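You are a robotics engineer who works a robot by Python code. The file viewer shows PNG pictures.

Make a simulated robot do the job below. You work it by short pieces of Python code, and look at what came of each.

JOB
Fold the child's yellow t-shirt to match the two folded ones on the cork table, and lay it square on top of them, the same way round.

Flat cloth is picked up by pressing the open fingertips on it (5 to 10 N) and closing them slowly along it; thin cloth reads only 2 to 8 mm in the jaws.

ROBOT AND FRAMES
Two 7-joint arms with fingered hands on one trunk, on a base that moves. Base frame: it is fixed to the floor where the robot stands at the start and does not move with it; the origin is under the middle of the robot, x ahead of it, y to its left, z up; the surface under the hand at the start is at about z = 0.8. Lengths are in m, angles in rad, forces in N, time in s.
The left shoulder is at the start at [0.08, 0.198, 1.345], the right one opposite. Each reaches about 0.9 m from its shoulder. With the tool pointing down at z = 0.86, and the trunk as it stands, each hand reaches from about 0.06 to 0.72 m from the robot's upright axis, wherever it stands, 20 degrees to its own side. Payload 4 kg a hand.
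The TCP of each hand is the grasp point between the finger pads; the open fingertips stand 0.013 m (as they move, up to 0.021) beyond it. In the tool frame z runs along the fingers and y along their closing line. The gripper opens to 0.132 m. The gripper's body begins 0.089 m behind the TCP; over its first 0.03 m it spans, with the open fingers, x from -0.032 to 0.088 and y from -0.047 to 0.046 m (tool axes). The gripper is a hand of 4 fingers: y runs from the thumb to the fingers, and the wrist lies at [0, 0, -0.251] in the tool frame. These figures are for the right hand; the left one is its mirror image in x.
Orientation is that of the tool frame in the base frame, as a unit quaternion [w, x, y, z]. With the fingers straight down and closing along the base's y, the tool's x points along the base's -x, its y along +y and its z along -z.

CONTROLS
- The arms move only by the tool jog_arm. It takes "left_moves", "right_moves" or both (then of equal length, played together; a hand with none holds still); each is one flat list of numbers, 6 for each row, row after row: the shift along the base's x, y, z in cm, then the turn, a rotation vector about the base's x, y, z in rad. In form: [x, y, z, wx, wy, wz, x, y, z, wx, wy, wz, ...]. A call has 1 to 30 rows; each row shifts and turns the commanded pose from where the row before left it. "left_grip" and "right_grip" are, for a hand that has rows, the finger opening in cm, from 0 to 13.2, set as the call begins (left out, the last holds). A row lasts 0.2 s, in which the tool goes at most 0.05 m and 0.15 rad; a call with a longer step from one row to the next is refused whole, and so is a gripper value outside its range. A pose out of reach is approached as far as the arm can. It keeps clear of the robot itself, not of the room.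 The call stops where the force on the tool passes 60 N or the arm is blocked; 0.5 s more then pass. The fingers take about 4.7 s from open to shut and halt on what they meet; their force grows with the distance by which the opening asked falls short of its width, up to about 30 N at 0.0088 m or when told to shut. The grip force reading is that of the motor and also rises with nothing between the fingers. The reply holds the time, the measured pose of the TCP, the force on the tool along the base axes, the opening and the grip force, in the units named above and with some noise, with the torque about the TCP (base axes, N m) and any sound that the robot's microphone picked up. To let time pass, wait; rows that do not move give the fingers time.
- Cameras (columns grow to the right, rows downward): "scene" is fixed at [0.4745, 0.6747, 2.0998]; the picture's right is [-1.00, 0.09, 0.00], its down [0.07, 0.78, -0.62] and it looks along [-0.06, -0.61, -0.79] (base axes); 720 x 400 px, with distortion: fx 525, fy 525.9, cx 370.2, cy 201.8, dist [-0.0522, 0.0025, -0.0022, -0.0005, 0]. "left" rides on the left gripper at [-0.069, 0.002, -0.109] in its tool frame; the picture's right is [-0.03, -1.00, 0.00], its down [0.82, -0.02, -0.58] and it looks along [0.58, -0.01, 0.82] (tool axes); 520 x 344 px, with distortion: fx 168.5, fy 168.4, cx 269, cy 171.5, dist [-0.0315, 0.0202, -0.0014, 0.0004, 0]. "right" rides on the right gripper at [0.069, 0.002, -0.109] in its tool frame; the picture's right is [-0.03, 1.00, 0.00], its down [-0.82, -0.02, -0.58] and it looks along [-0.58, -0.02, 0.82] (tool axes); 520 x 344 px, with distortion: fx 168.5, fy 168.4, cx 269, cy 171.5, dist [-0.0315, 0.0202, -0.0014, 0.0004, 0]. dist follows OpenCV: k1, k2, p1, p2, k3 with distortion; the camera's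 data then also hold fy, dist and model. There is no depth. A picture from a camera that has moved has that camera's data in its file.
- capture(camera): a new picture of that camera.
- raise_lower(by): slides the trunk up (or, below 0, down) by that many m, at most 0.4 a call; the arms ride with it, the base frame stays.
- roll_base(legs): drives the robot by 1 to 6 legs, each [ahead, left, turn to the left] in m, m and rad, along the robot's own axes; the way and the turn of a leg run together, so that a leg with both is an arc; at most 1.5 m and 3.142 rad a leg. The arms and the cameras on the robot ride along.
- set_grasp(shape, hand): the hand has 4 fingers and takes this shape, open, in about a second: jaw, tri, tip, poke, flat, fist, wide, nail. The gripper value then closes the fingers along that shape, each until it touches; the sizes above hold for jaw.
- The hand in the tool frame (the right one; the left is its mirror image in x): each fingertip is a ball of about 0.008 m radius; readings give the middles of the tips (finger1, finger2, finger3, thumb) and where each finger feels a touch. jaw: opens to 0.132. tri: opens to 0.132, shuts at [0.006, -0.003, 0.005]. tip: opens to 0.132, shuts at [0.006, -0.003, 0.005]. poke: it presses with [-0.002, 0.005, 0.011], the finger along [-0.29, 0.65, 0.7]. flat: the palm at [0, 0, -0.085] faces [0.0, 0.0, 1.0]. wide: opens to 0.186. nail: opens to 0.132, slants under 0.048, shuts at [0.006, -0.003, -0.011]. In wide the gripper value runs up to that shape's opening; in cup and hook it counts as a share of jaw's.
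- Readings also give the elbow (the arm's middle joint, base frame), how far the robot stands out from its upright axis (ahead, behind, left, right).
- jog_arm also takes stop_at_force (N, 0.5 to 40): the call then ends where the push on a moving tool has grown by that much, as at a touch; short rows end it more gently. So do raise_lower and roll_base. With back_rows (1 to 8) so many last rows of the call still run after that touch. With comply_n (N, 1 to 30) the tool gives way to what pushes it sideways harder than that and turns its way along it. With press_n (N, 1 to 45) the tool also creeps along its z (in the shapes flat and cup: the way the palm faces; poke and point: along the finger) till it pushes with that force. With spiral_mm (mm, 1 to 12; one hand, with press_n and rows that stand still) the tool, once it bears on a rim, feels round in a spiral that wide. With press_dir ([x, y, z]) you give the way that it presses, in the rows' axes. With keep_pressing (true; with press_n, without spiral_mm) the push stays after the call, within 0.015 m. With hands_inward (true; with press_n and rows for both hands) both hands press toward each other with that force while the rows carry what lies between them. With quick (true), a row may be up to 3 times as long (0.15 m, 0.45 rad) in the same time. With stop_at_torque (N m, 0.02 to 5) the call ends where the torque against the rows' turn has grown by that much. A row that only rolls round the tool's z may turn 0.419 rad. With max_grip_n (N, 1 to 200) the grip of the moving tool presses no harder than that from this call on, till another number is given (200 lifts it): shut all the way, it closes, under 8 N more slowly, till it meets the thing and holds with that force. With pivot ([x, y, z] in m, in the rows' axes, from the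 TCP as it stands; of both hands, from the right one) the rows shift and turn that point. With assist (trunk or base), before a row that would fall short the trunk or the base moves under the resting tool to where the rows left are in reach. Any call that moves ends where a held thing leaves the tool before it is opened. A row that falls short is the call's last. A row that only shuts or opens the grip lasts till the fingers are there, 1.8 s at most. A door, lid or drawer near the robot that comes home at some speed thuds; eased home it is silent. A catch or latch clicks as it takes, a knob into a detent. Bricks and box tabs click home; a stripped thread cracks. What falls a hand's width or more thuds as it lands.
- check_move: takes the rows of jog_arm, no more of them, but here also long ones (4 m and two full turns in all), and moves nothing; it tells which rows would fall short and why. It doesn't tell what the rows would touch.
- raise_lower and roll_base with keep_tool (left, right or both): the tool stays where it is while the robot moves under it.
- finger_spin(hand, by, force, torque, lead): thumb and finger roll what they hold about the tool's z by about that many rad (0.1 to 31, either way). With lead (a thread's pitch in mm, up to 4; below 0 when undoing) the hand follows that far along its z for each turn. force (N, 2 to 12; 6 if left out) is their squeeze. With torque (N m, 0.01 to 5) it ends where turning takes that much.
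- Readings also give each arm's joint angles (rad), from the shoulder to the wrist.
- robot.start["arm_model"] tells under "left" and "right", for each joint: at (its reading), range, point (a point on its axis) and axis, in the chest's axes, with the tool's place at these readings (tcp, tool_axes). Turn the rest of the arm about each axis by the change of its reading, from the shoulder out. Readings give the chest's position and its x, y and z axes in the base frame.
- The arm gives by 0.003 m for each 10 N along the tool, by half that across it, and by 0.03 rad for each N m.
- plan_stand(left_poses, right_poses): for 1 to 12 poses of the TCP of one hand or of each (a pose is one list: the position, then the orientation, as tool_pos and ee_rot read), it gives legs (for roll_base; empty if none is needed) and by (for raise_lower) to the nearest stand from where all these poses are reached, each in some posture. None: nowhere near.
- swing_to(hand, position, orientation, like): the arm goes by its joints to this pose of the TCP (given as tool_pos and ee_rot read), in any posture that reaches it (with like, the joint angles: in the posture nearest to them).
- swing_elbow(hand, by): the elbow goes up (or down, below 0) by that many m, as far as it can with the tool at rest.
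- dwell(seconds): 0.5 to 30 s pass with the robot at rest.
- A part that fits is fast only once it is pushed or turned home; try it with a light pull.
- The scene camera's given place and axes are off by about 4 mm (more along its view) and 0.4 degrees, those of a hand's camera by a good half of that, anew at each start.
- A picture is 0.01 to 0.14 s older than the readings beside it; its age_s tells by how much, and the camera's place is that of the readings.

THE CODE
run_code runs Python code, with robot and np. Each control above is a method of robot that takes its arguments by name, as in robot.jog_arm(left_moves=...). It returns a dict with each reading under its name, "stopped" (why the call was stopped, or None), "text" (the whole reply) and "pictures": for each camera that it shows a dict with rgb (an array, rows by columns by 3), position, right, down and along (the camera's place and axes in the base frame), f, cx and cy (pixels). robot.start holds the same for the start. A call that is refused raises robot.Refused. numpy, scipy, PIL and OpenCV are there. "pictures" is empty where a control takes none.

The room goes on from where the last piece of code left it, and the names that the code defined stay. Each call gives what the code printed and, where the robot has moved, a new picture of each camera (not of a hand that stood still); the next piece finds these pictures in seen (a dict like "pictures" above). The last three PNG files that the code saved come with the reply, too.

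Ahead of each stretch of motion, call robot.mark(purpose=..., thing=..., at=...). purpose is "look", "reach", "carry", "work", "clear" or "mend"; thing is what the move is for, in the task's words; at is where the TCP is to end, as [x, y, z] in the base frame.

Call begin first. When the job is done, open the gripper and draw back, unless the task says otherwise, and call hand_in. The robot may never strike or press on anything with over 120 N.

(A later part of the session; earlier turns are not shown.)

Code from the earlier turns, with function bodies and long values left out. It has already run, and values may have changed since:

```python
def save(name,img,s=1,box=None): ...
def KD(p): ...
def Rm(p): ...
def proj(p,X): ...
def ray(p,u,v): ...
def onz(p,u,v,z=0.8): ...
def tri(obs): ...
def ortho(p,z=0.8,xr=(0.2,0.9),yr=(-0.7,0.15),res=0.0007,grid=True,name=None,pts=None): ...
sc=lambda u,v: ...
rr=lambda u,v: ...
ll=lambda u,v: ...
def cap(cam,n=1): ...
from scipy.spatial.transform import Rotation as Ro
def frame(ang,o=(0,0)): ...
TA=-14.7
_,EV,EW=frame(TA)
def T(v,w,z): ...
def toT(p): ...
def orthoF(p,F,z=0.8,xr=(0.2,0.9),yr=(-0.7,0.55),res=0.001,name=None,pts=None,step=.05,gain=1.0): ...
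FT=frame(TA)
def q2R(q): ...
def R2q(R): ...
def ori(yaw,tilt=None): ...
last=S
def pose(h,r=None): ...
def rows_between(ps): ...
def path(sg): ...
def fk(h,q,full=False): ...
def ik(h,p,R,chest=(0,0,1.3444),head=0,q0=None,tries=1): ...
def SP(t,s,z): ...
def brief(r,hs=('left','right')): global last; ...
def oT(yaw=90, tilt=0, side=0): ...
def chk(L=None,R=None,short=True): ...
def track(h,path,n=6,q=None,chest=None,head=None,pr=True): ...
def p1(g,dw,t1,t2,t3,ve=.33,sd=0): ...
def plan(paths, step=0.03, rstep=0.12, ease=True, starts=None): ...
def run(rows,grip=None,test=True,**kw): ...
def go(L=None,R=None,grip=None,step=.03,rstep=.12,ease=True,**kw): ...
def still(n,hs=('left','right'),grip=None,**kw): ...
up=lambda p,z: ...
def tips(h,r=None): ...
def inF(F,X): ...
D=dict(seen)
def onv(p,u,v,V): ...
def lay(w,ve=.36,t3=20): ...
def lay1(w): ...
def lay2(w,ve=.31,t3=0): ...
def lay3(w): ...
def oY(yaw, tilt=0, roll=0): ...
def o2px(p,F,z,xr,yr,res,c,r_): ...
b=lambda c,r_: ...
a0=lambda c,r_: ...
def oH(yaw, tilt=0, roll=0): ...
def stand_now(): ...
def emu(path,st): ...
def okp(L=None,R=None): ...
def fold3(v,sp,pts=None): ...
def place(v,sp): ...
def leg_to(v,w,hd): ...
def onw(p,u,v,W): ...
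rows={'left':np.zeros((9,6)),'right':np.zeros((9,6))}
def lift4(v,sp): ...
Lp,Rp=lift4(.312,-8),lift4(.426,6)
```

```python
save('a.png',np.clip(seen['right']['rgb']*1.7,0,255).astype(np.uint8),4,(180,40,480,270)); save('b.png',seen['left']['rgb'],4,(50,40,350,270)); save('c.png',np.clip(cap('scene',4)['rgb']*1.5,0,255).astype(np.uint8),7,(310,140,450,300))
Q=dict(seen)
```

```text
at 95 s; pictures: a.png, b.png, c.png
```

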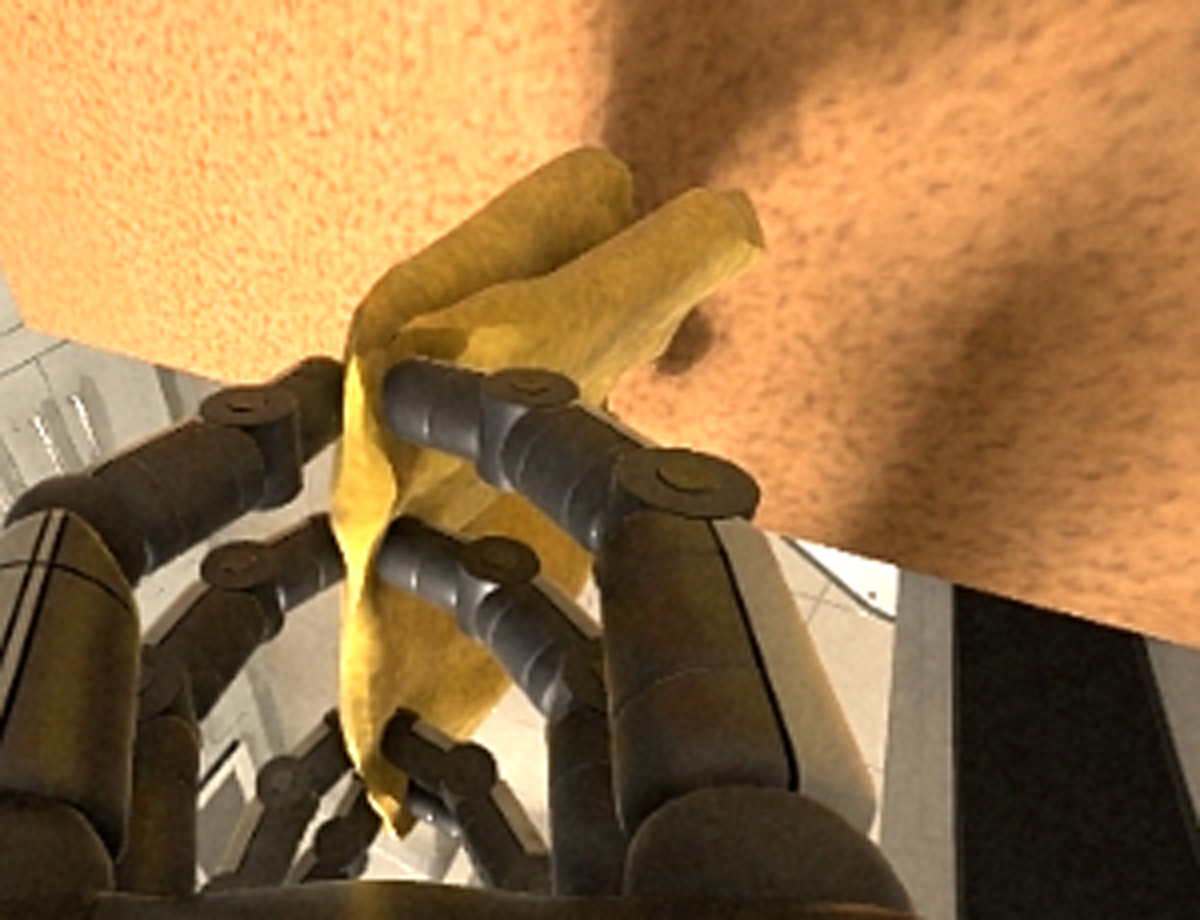

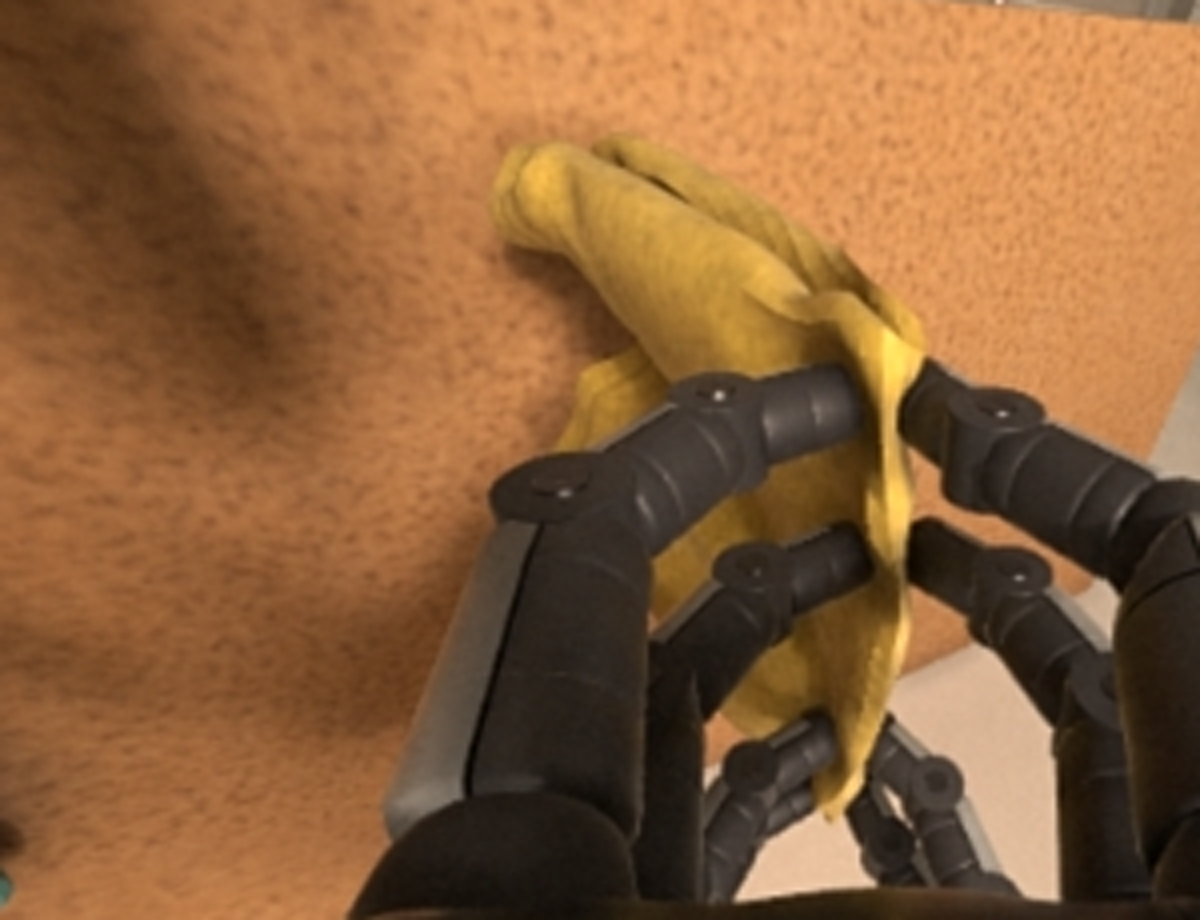

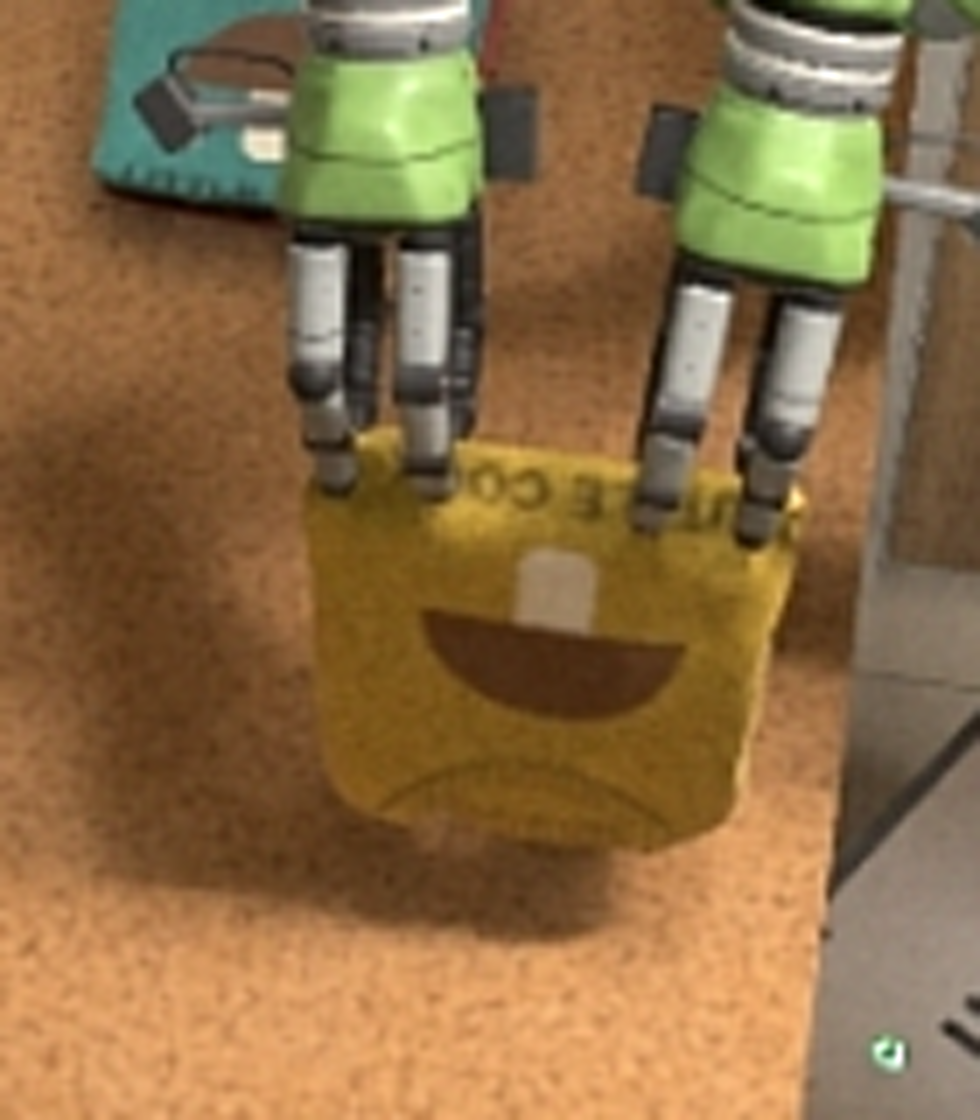

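```python
Q={k:cap(k,2) for k in ('left','right','scene')}
save('a.png',np.clip(Q['right']['rgb']*1.7,0,255).astype(np.uint8),7,(250,50,400,170)); save('b.png',Q['left']['rgb'],7,(150,50,300,190))
for n,ob in dict(shoulder_far=[(Q['right'],180+590/4,40+148/4),(Q['scene'],310+340/7,140+795/7)],shoulder_near=[(Q['left'],50+605/4,40+140/4),(Q['scene'],310+730/7,140+820/7)]).items():
    X,e=tri(ob); print(n,toT(X).round(3),e)
for n,(u,v) in dict(tipnear=(650,850),neck=(510,760),captop=(560,720),capbase=(552,630),text=(560,495)).items():
    print(n,[toT(onw(Q['scene'],310+u/7,140+v/7,W)).round(3) for W in (0.0,0.01)])
print('hem far corner',toT(onv(Q['right'],180+745/4,40+192/4,.45)).round(3),'hem near',toT(onv(Q['left'],50+510/4,40+150/4,.285)).round(3))
def pair(c,yaw,tilt,z,sp=(-8,6),half=.057):
    x=toT(oH(yaw).apply([1,0,0]))[:2]
    return (T(*(np.array(c)-half*x),z),oH(yaw,tilt,sp[0])),(T(*(np.array(c)+half*x),z),oH(yaw,tilt,sp[1]))
def pairs(L):
    P=[pair(*a) for a in L]; return [p[0] for p in P],[p[1] for p in P]
p0,h0=stand_now(); s0=toT(p0); hd0=np.degrees(h0)-TA; print(s0,hd0)
def after_roll(st):
    out=[]
    for h in ('left','right'):
        p,R=pose(h); Rz=Ro.from_euler('z',np.radians(TA+st[2])-h0); out.append((T(st[0],st[1],0)+Rz.apply(p-p0),Rz*R))
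    return out
for st in [(0.03,-.10,-50),(0.03,-.12,-55),(0.03,-.08,-50),(0.03,-.14,-45)]:
    a_=after_roll(st); c=(toT(a_[0][0])+toT(a_[1][0]))/2
    Lp,Rp=pairs([((.5,-.44),35,33,1.07),((.549,-.53),2.5,33,1.07),((.545,-.44),2.5,27,.96),((.541,-.345),2.5,20,.86),((.541,-.345),2.5,0,.86),((.541,-.32),2.5,0,.92)])
    print(st,c.round(3),okp(emu(Lp,st),emu(Rp,st)))
```

```text
shoulder_far [0.445 0.004 0.863] [array([-0.4, -2.1]), array([ 1. , -0.2])]
shoulder_near [ 0.296 -0.009  0.863] [array([ 0.1, -1.5]), array([-0.6, -0.3])]
tipnear [array([ 0.324, -0.   ,  0.846]), array([0.324, 0.01 , 0.862])]
neck [array([0.381, 0.   , 0.897]), array([0.38 , 0.01 , 0.912])]
captop [array([0.363, 0.   , 0.93 ]), array([0.362, 0.01 , 0.945])]
capbase [array([0.368, 0.   , 0.988]), array([0.366, 0.01 , 1.003])]
text [array([ 0.367, -0.   ,  1.071]), array([0.366, 0.01 , 1.084])]
hem far corner [ 0.45  -0.059  0.934] hem near [ 0.285 -0.049  0.924]
[ 0.00146088 -0.31452438  0.        ] 57.72913041432483
(0.03, -0.1, -50) [ 0.201 -0.541  1.062] ok
(0.03, -0.12, -55) [ 0.162 -0.574  1.062] ok
(0.03, -0.08, -50) [ 0.201 -0.521  1.062] ok
(0.03, -0.14, -45) [ 0.239 -0.564  1.062] ok
at 98 s; pictures: scene, a.png, b.png
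```

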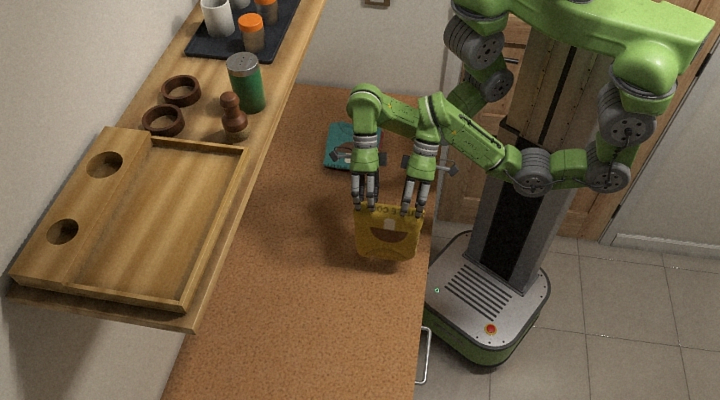

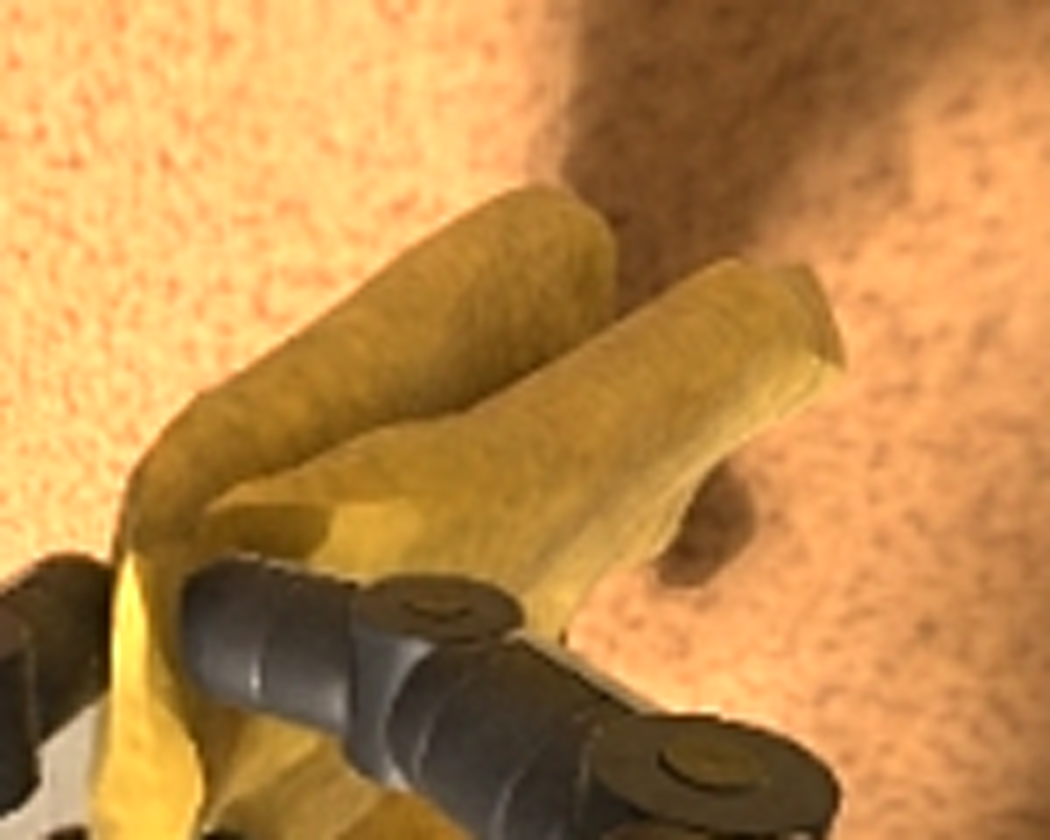

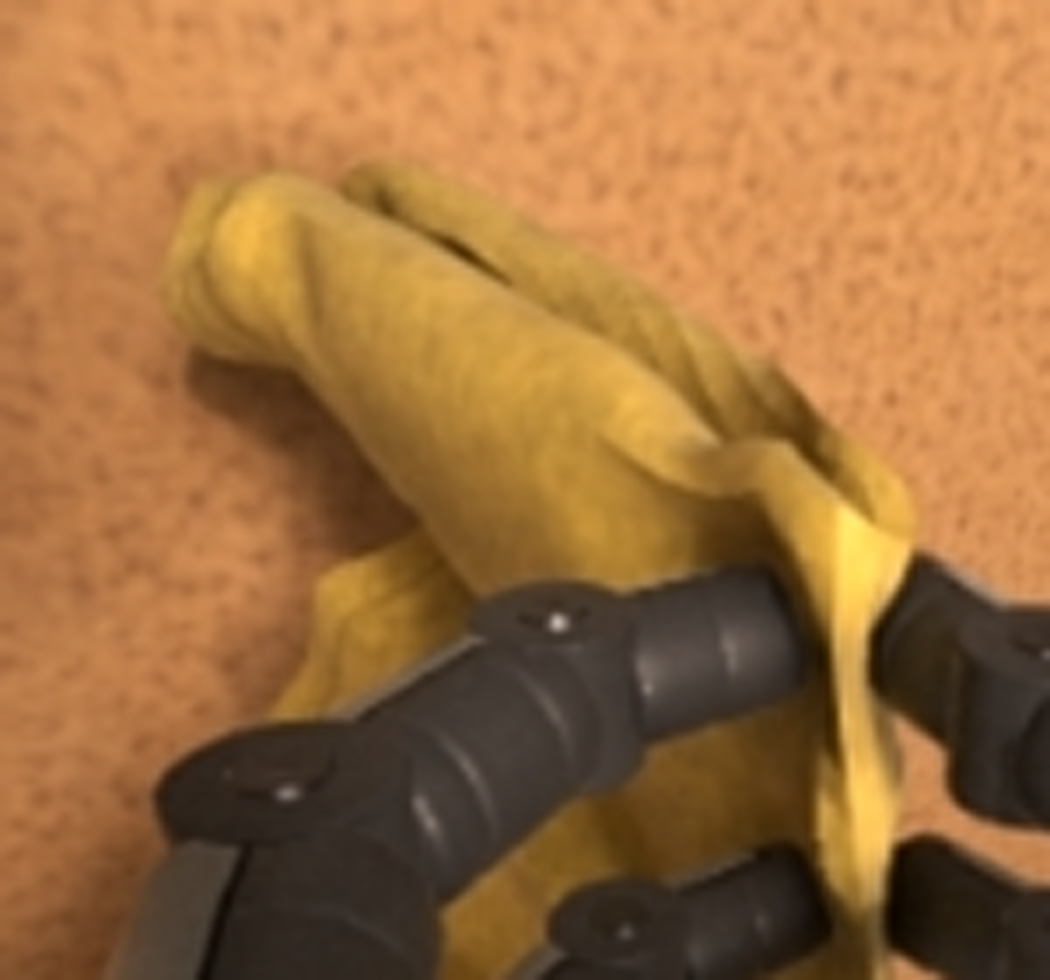

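```python
pre=pairs([((.385,-.01),160,36,1.085)])
print('pre',okp(*pre))
for st in [(0.03,-.10,-50),(0.03,-.08,-45),(0.03,-.08,-40),(0.03,-.12,-40),(0.03,-.06,-35),(0.03,-.14,-50)]:
    Lp,Rp=pairs([((.47,-.5),30,36,1.085),((.55,-.555),2.5,33,1.075),((.545,-.45),2.5,27,.97),((.541,-.335),2.5,20,.855),((.541,-.335),2.5,0,.855),((.541,-.29),2.5,-5,.86),((.541,-.29),2.5,0,.92)])
    print(st,okp(emu(Lp,st),emu(Rp,st)))
```

```text
pre ok
(0.03, -0.1, -50) ok
(0.03, -0.08, -45) left: row 2, 3 (row 2: joint 5 at its end; short by 0.018 m and 0.07
(0.03, -0.08, -40) left: row 2, 3 (row 2: joint 5 at its end; short by 0.028 m and 0.105
(0.03, -0.12, -40) left: row 2 (row 2: joint 5 at its end; short by 0.011 m and 0.035
(0.03, -0.06, -35) left: row 2, 3, 4 (row 2: joint 5 at its end; short by 0.046 m and 0.192 | right: row 3, 4 (row 3: would meet the other arm; short by 0.077 m and 0.052
(0.03, -0.14, -50) ok
at 98 s; pictures: scene
```

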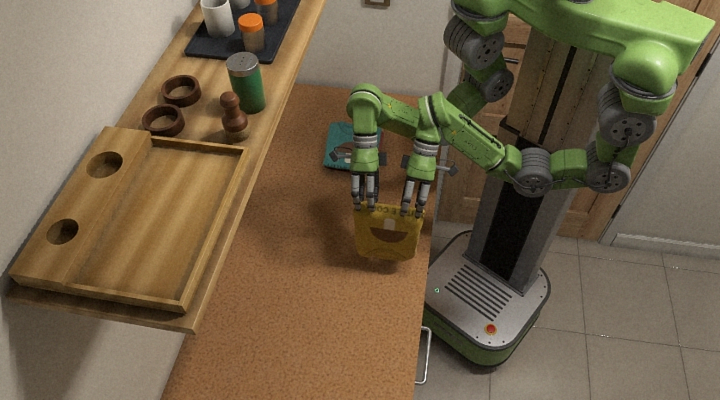

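```python
robot.mark(purpose='carry',thing="folded yellow t-shirt, turn it round and bring it over the stack",at=[float(x) for x in T(.49,-.53,1.08)])
r=go(*pairs([((.37,.01),165,35,1.08),((.36,.035),150,36,1.085)]),step=.02,rstep=.07)
if r and not r['stopped']:
    r=robot.roll_base(legs=[leg_to(.03,-.125,-50)]); brief(r)
    p0,h0=stand_now(); print(toT(p0),np.degrees(h0)-TA)
```

```text
t 101.1 stopped None base [-0.0784, -0.3046, 0.751] chest [-0.0772, -0.3005, 1.3439]
  left T [0.3105 0.0636 1.0844] F [1.7, -1.9, -2.7] w 0.0005 g 30.2 q [-0.761, -0.19, 0.977, 1.606, 1.936, 2.299, -0.188]
  right T [0.4096 0.0066 1.0854] F [0.4, 4.1, 3.8] w 0.0 g 30.1 q [0.028, -0.506, 1.065, 1.902, 2.417, 2.313, -0.805]
t 106.0 stopped None base [-0.0091, -0.1326, -1.118] chest [-0.0058, -0.1299, 1.3439]
  left T [ 0.2931 -0.5332  1.0843] F [-2.2, -1.0, -1.4] w 0.0005 g 30.2 q [-0.761, -0.19, 0.977, 1.606, 1.936, 2.297, -0.187]
  right T [ 0.2088 -0.6104  1.0852] F [4.5, 1.0, 4.0] w 0.0 g 30.0 q [0.024, -0.508, 1.065, 1.904, 2.412, 2.313, -0.801]
[ 0.02484617 -0.1305689   0.        ] -49.356681495626034
at 106 s; pictures: scene, right, left
```

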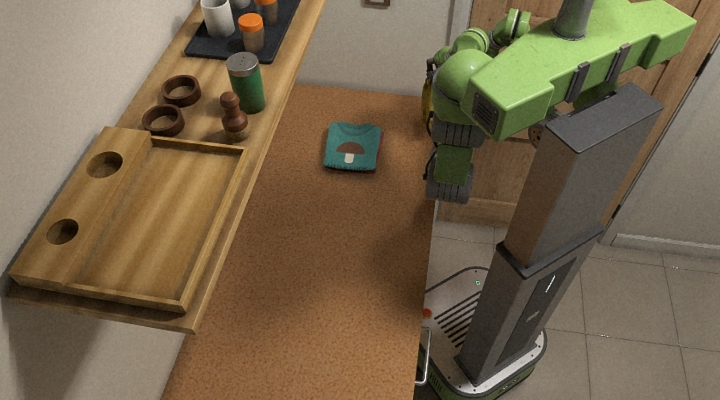

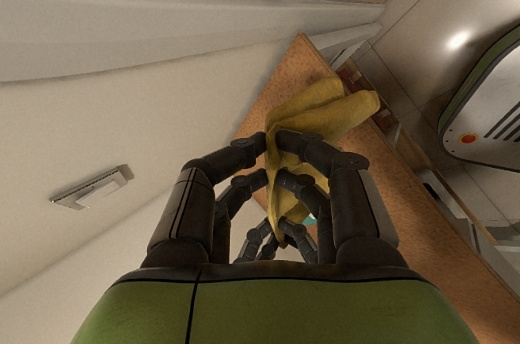

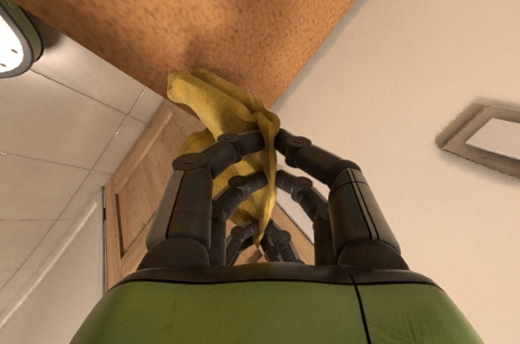

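```python
save('a.png',np.clip(D['right']['rgb']*2.2,0,255).astype(np.uint8),5,(0,250,150,344))
for u,v in ((2,298),(40,309),(75,319)): print('R',toT(onv(D['right'],u,v,.853)).round(3))
for u,v in ((518,312),(485,322)): print('L',toT(onv(D['left'],u,v,.853)).round(3))
Lp,Rp=pairs([((.42,-.565),22,36,1.085),((.549,-.565),2.5,35,1.075)])
print(okp(Lp,Rp))
q=track('left',Lp); P,Rt,pts=fk('left',q,True); print('joint heights',(pts[:,2]+last['chest position'][2]).round(3))
```

```text
R [0.853 0.054 1.405]
R [0.853 0.097 1.404]
R [0.853 0.151 1.402]
L [0.853 0.079 1.41 ]
L [0.853 0.032 1.411]
ok
left [ 0.473 -0.544  1.085] [-0.14  0.02  0.87  1.45  2.62  2.15 -0.78] 0.0
left [ 0.606 -0.563  1.075] [ 0.13  0.89 -0.19  1.48  2.86  2.23 -1.33] 0.0016
joint heights [1.444 1.344 1.239 1.134 1.161 1.28  1.223]
at 107 s; pictures: scene, a.png
```

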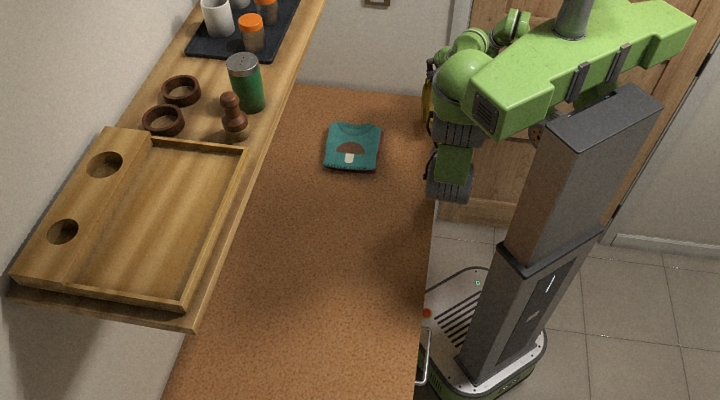

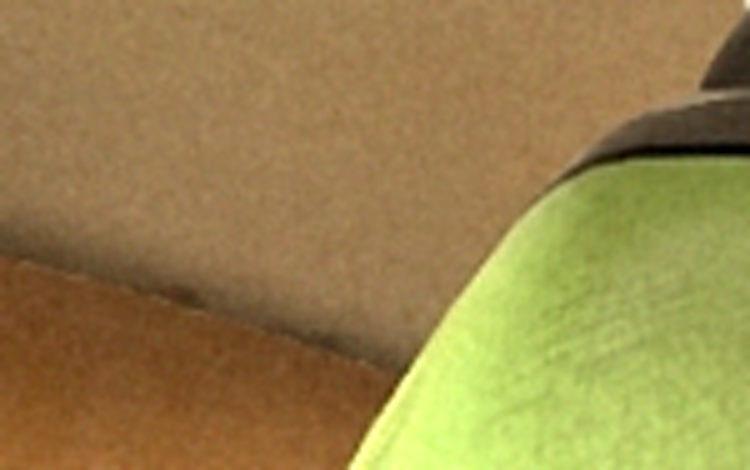

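```python
SPL=(-4,9)
Lp,Rp=pairs([((.42,-.565),22,35,1.083,(-6,8)),((.549,-.56),2.5,33,1.07,SPL)])
print(okp(Lp,Rp))
robot.mark(purpose='carry',thing="folded yellow t-shirt, over the stack's collar end",at=[float(x) for x in Rp[-1][0]])
r=go(Lp,Rp,step=.02,rstep=.07)
```

```text
ok
t 111.5 stopped None base [-0.0092, -0.1326, -1.116] chest [-0.0027, -0.1311, 1.3403]
  left T [ 0.6063 -0.558   1.0697] F [-1.5, 1.9, -1.7] w 0.0005 g 30.3 q [0.101, 0.492, 0.646, 0.979, 2.857, 2.105, -1.316]
  right T [ 0.493  -0.5626  1.0699] F [3.5, 1.5, 2.1] w 0.0 g 29.7 q [-0.649, 0.513, 0.63, 0.956, 1.843, 2.19, 0.401]
at 112 s; pictures: scene, right, left
```

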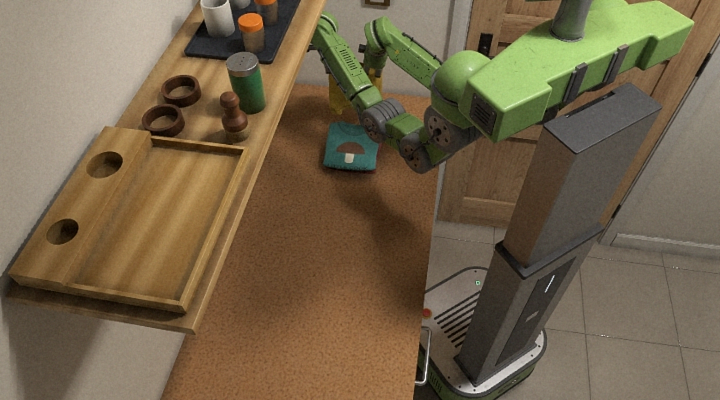

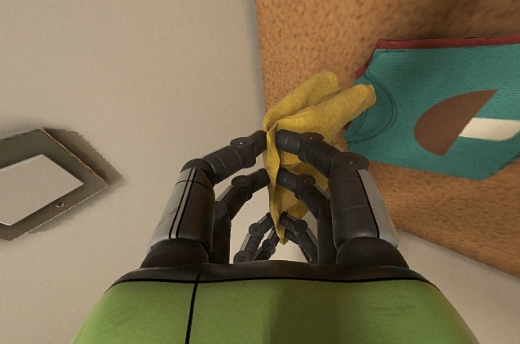

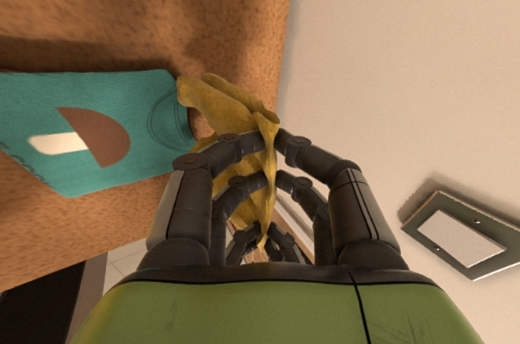

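```python
U={k:cap(k,3) for k in ('left','right','scene')}
save('a.png',np.clip(U['right']['rgb']*1.5,0,255).astype(np.uint8),4,(200,30,500,270)); save('b.png',np.clip(U['left']['rgb']*1.2,0,255).astype(np.uint8),4,(30,30,330,270)); save('c.png',np.clip(U['scene']['rgb']*1.5,0,255).astype(np.uint8),7,(290,30,430,190))
```

```text
at 112 s; pictures: a.png, b.png, c.png
```

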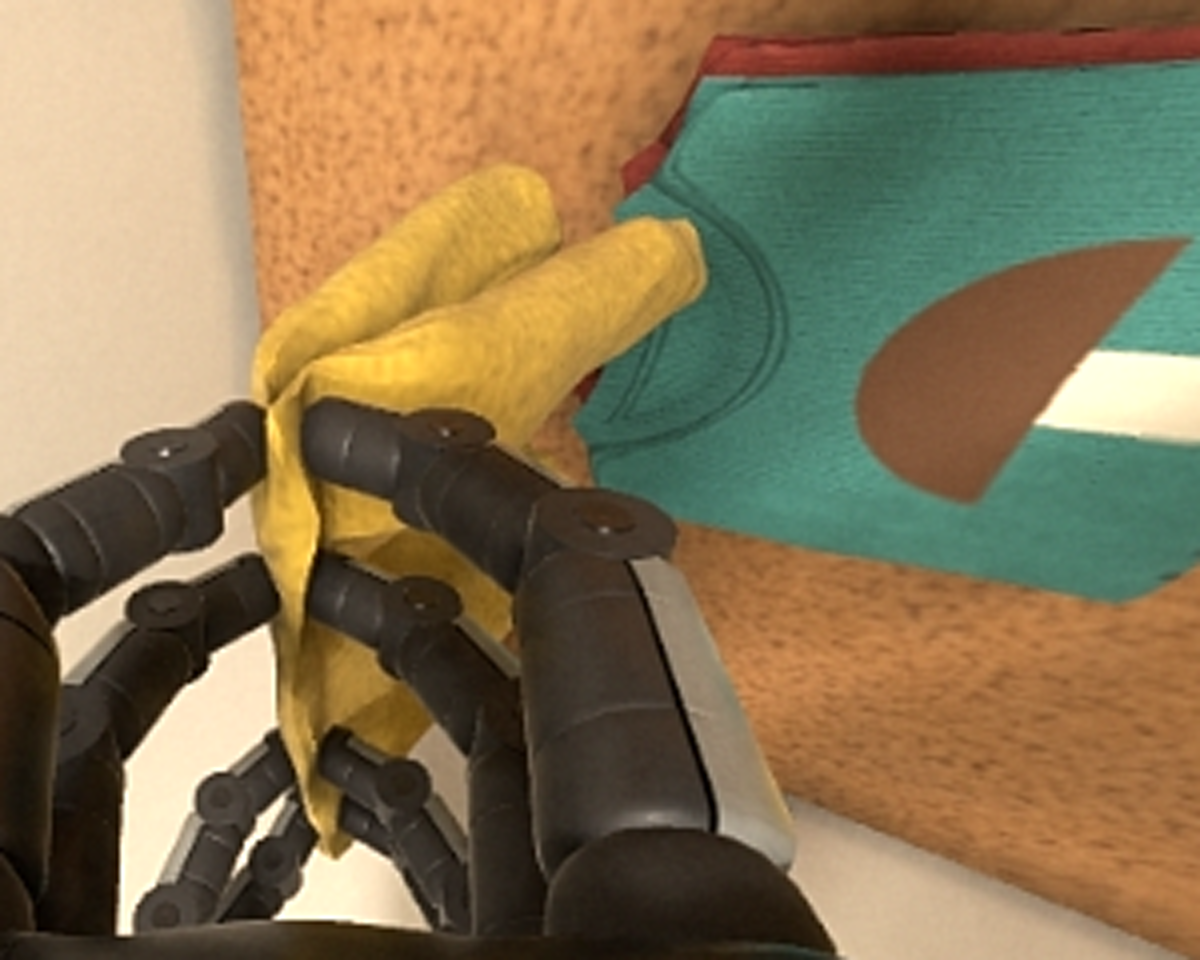

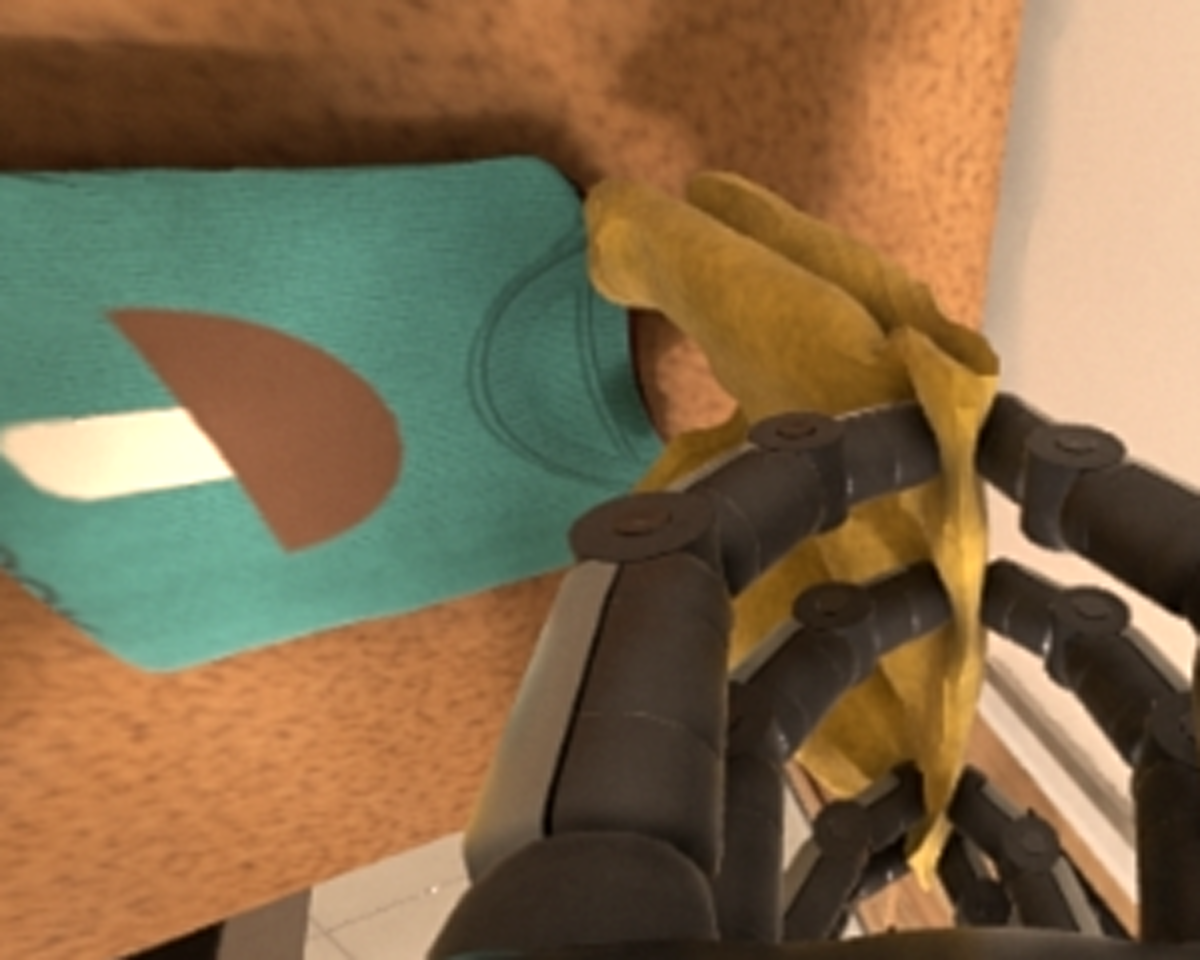

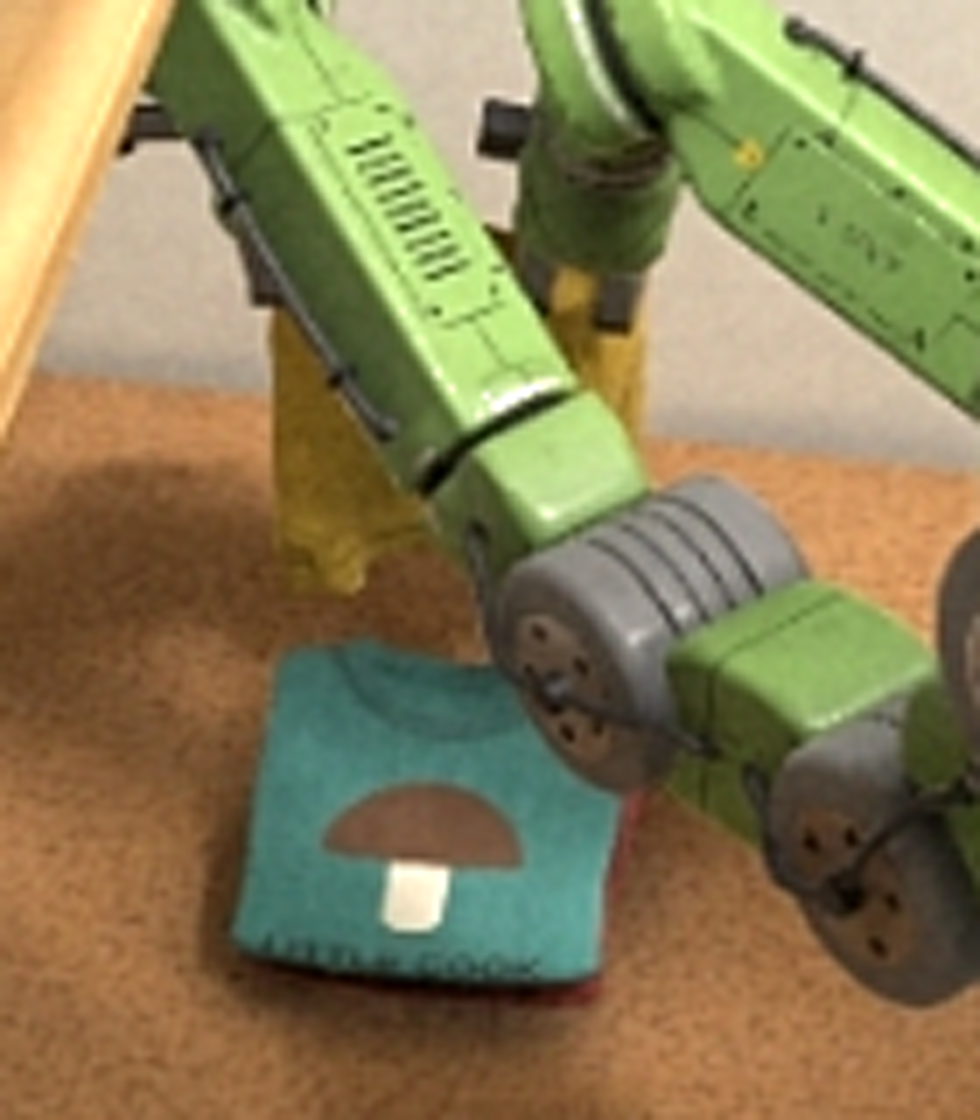

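```python
ur=lambda x,y:(U['right'],200+(x+.5)/4-.5,30+(y+.5)/4-.5); ul=lambda x,y:(U['left'],30+(x+.5)/4-.5,30+(y+.5)/4-.5); us=lambda x,y:(U['scene'],290+(x+.5)/7-.5,30+(y+.5)/7-.5)
for n,ob in dict(cap_near=[ur(1192,239),ul(286,551)],cap_far=[ur(977,503),ul(104,312)],cap_top=[ur(856,410),ul(401,455)],neck=[ur(787,325),ul(468,375)],hem_far=[ul(590,200),us(283,570)],hem_far2=[ul(610,300),us(345,545)],hem_near=[ur(700,260),ul(670,440)],collar_tip_far=[ur(574,420),us(365,638)]).items():
    X,e=tri(ob); print(n,toT(X).round(4),e)
orthoF(U['right'],FT,0.832,(0.42,0.68),(-0.62,-0.3),0.0003,'a.png',gain=1.3,step=.02)
orthoF(U['left'],FT,0.832,(0.42,0.68),(-0.62,-0.3),0.0003,'b.png',gain=1.2,step=.02)
print(inF(FT,tips('left')).round(4),inF(FT,tips('right')).round(4))
```

```text
cap_near [ 0.497  -0.4009  0.8388] [array([-0.2, -0. ]), array([-0.2,  0. ])]
cap_far [ 0.5895 -0.3971  0.8411] [array([-0.3, -0.1]), array([-0.5,  0. ])]
cap_top [ 0.5461 -0.4533  0.8723] [array([-0.2, -0. ]), array([-0.2,  0. ])]
neck [ 0.5477 -0.4785  0.8065] [array([-0., -0.]), array([-0., -0.])]
hem_far [ 0.6365 -0.5278  0.8865] [array([-3.6, -5. ]), array([ 1.7, -0.6])]
hem_far2 [ 0.6078 -0.5265  0.9067] [array([-1.8, -2.1]), array([ 0.8, -0.4])]
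hem_near [ 0.5174 -0.5342  0.842 ] [array([-12.3,   0.7]), array([-9.1,  2.5])]
collar_tip_far [ 0.608  -0.5504  0.8205] [array([-0.5,  0.7]), array([0.4, 0.4])]
[[ 0.6236 -0.5498  1.0603]
 [ 0.5872 -0.5548  1.0632]
 [ 0.5892 -0.569   1.0713]
 [ 0.6269 -0.5648  1.0676]] [[ 0.4763 -0.5574  1.0592]
 [ 0.5114 -0.556   1.0638]
 [ 0.5107 -0.5697  1.0723]
 [ 0.4771 -0.5723  1.0663]]
at 112 s; pictures: a.png, b.png
```

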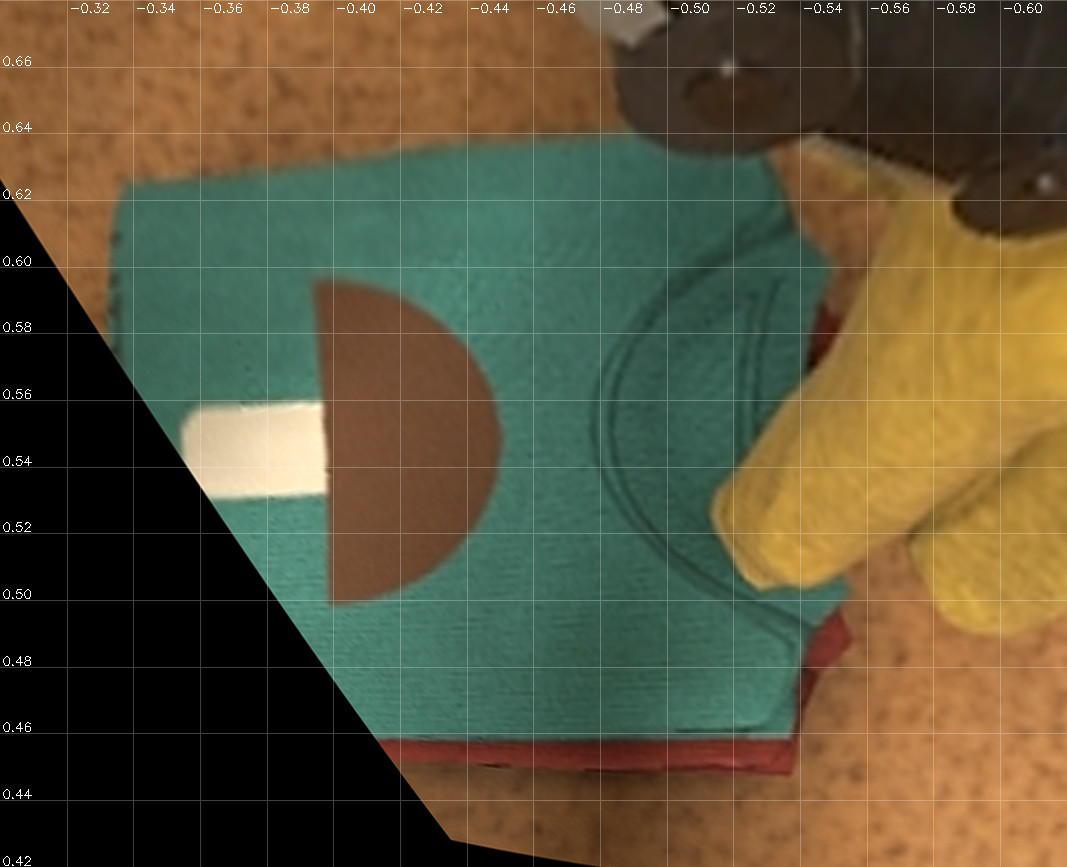

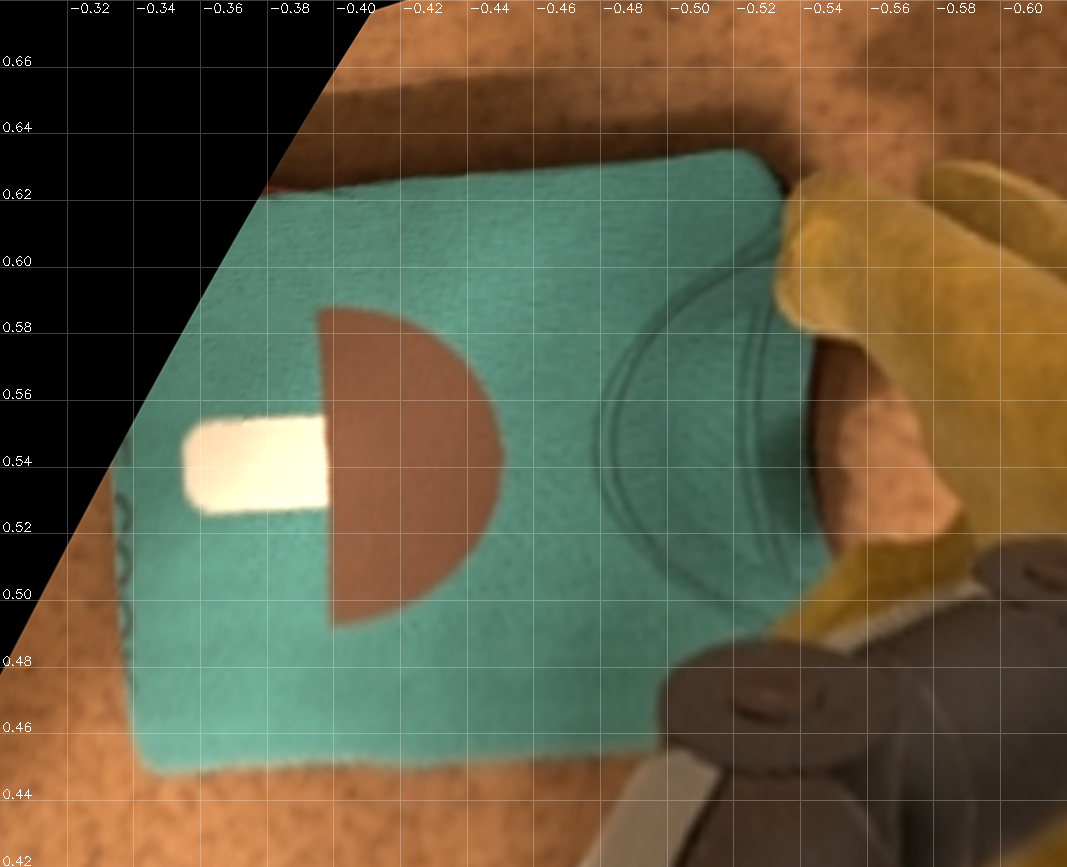

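```python
def vc(w): return .538+(-.329-w)*.042
def lay4(L,sp=(-3,9)): return pairs([((vc(w),w),2.5,t,z,sp) for w,z,t in L])
P1=[(-.58,1.04,27),(-.578,1.016,24),(-.52,1.0,22),(-.46,.972,22)]
P2=[(-.40,.922,22),(-.365,.882,22),(-.35,.866,22)]
for sp in ((-3,9),(0,10),(2,12)): print(sp,okp(*lay4(P1+P2,sp)))
q=track('left',lay4(P1+P2)[0],n=3); q=track('right',lay4(P1+P2)[1],n=3)
```

```text
(-3, 9) ok
(0, 10) ok
(2, 12) ok
left [ 0.605 -0.578  1.04 ] [ 0.04  0.61  0.55  0.85  2.8   2.04 -1.29] 0.0
left [ 0.605 -0.576  1.016] [ 0.03  0.63  0.51  0.8   2.77  2.02 -1.29] 0.0
left [ 0.603 -0.518  1.   ] [ 0.09  0.42  0.65  0.93  2.69  2.16 -1.41] 0.0
left [ 0.6   -0.458  0.972] [ 0.18  0.22  0.73  1.07  2.68  2.22 -1.52] 0.0
left [ 0.598 -0.398  0.922] [ 0.28  0.04  0.72  1.18  2.73  2.17 -1.6 ] 0.0
left [ 0.596 -0.363  0.882] [ 0.35 -0.03  0.68  1.21  2.79  2.08 -1.64] 0.0
left [ 0.596 -0.348  0.866] [ 0.38 -0.06  0.67  1.22  2.81  2.05 -1.66] 0.0
right [ 0.492 -0.582  1.04 ] [-0.57  0.54  0.56  0.94  2.01  2.14  0.41] 0.0
right [ 0.492 -0.58   1.016] [-0.55  0.54  0.52  0.93  2.08  2.1   0.44] 0.0
right [ 0.489 -0.522  1.   ] [-0.64  0.46  0.56  0.99  2.05  2.17  0.48] 0.0
right [ 0.487 -0.462  0.972] [-0.75  0.39  0.55  1.03  2.02  2.18  0.59] 0.0
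right [ 0.484 -0.402  0.922] [-0.87  0.37  0.46  1.04  2.05  2.09  0.78] 0.0
right [ 0.483 -0.367  0.882] [-0.94  0.38  0.37  1.01  2.1   1.98  0.94] 0.0
right [ 0.482 -0.352  0.866] [-0.97  0.4   0.33  0.99  2.12  1.94  1.  ] 0.0
at 112 s; pictures: scene
```

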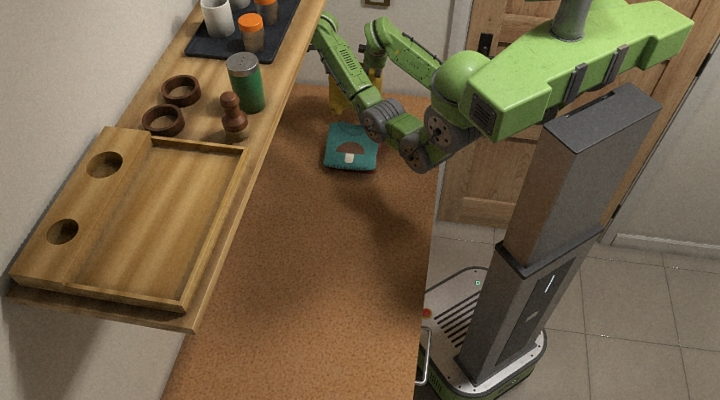

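```python
P1=[(-.588,1.042,29),(-.586,1.016,26),(-.55,1.008,23),(-.50,.993,22)]
robot.mark(purpose='carry',thing="folded yellow t-shirt, lay it on the stack",at=[float(x) for x in T(.482,-.352,.866)])
r=go(*lay4(P1),step=.014,rstep=.06)
```

```text
t 115.6 stopped None base [-0.0092, -0.1326, -1.116] chest [-0.003, -0.1308, 1.3403]
  left T [ 0.6021 -0.4978  0.9938] F [-0.4, -0.4, -1.1] w 0.0005 g 30.4 q [0.122, 0.347, 0.689, 0.983, 2.684, 2.194, -1.456]
  right T [ 0.4875 -0.502   0.9935] F [2.2, -2.7, 3.0] w 0.0 g 29.9 q [-0.681, 0.433, 0.567, 1.011, 2.025, 2.19, 0.508]
at 116 s; pictures: scene, right, left
```

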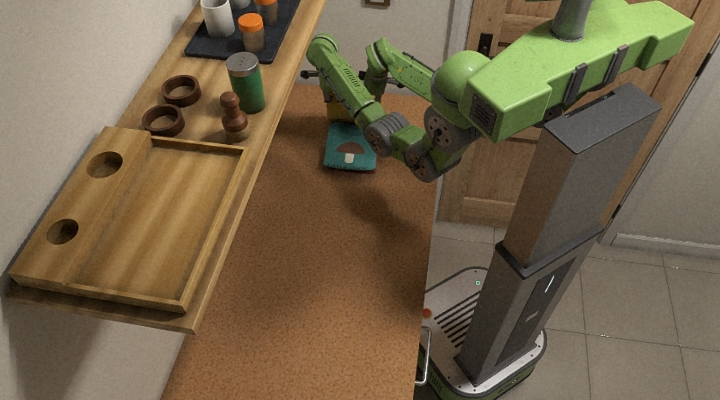

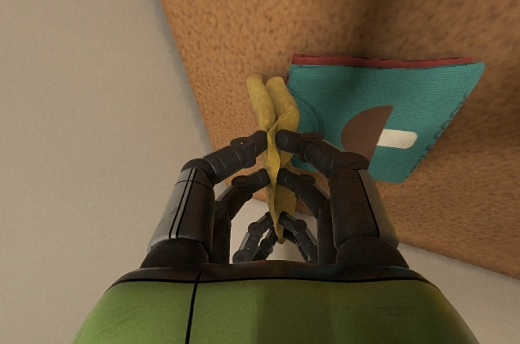

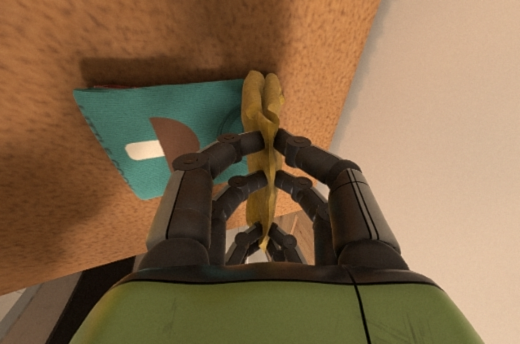

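```python
U={k:cap(k,2) for k in ('left','right','scene')}
save('a.png',np.clip(U['right']['rgb']*1.5,0,255).astype(np.uint8),4,(200,30,500,270)); save('b.png',np.clip(U['left']['rgb']*1.2,0,255).astype(np.uint8),4,(30,30,330,270)); save('c.png',np.clip(U['scene']['rgb']*1.5,0,255).astype(np.uint8),7,(290,30,430,190))
```

```text
at 116 s; pictures: a.png, b.png, c.png
```

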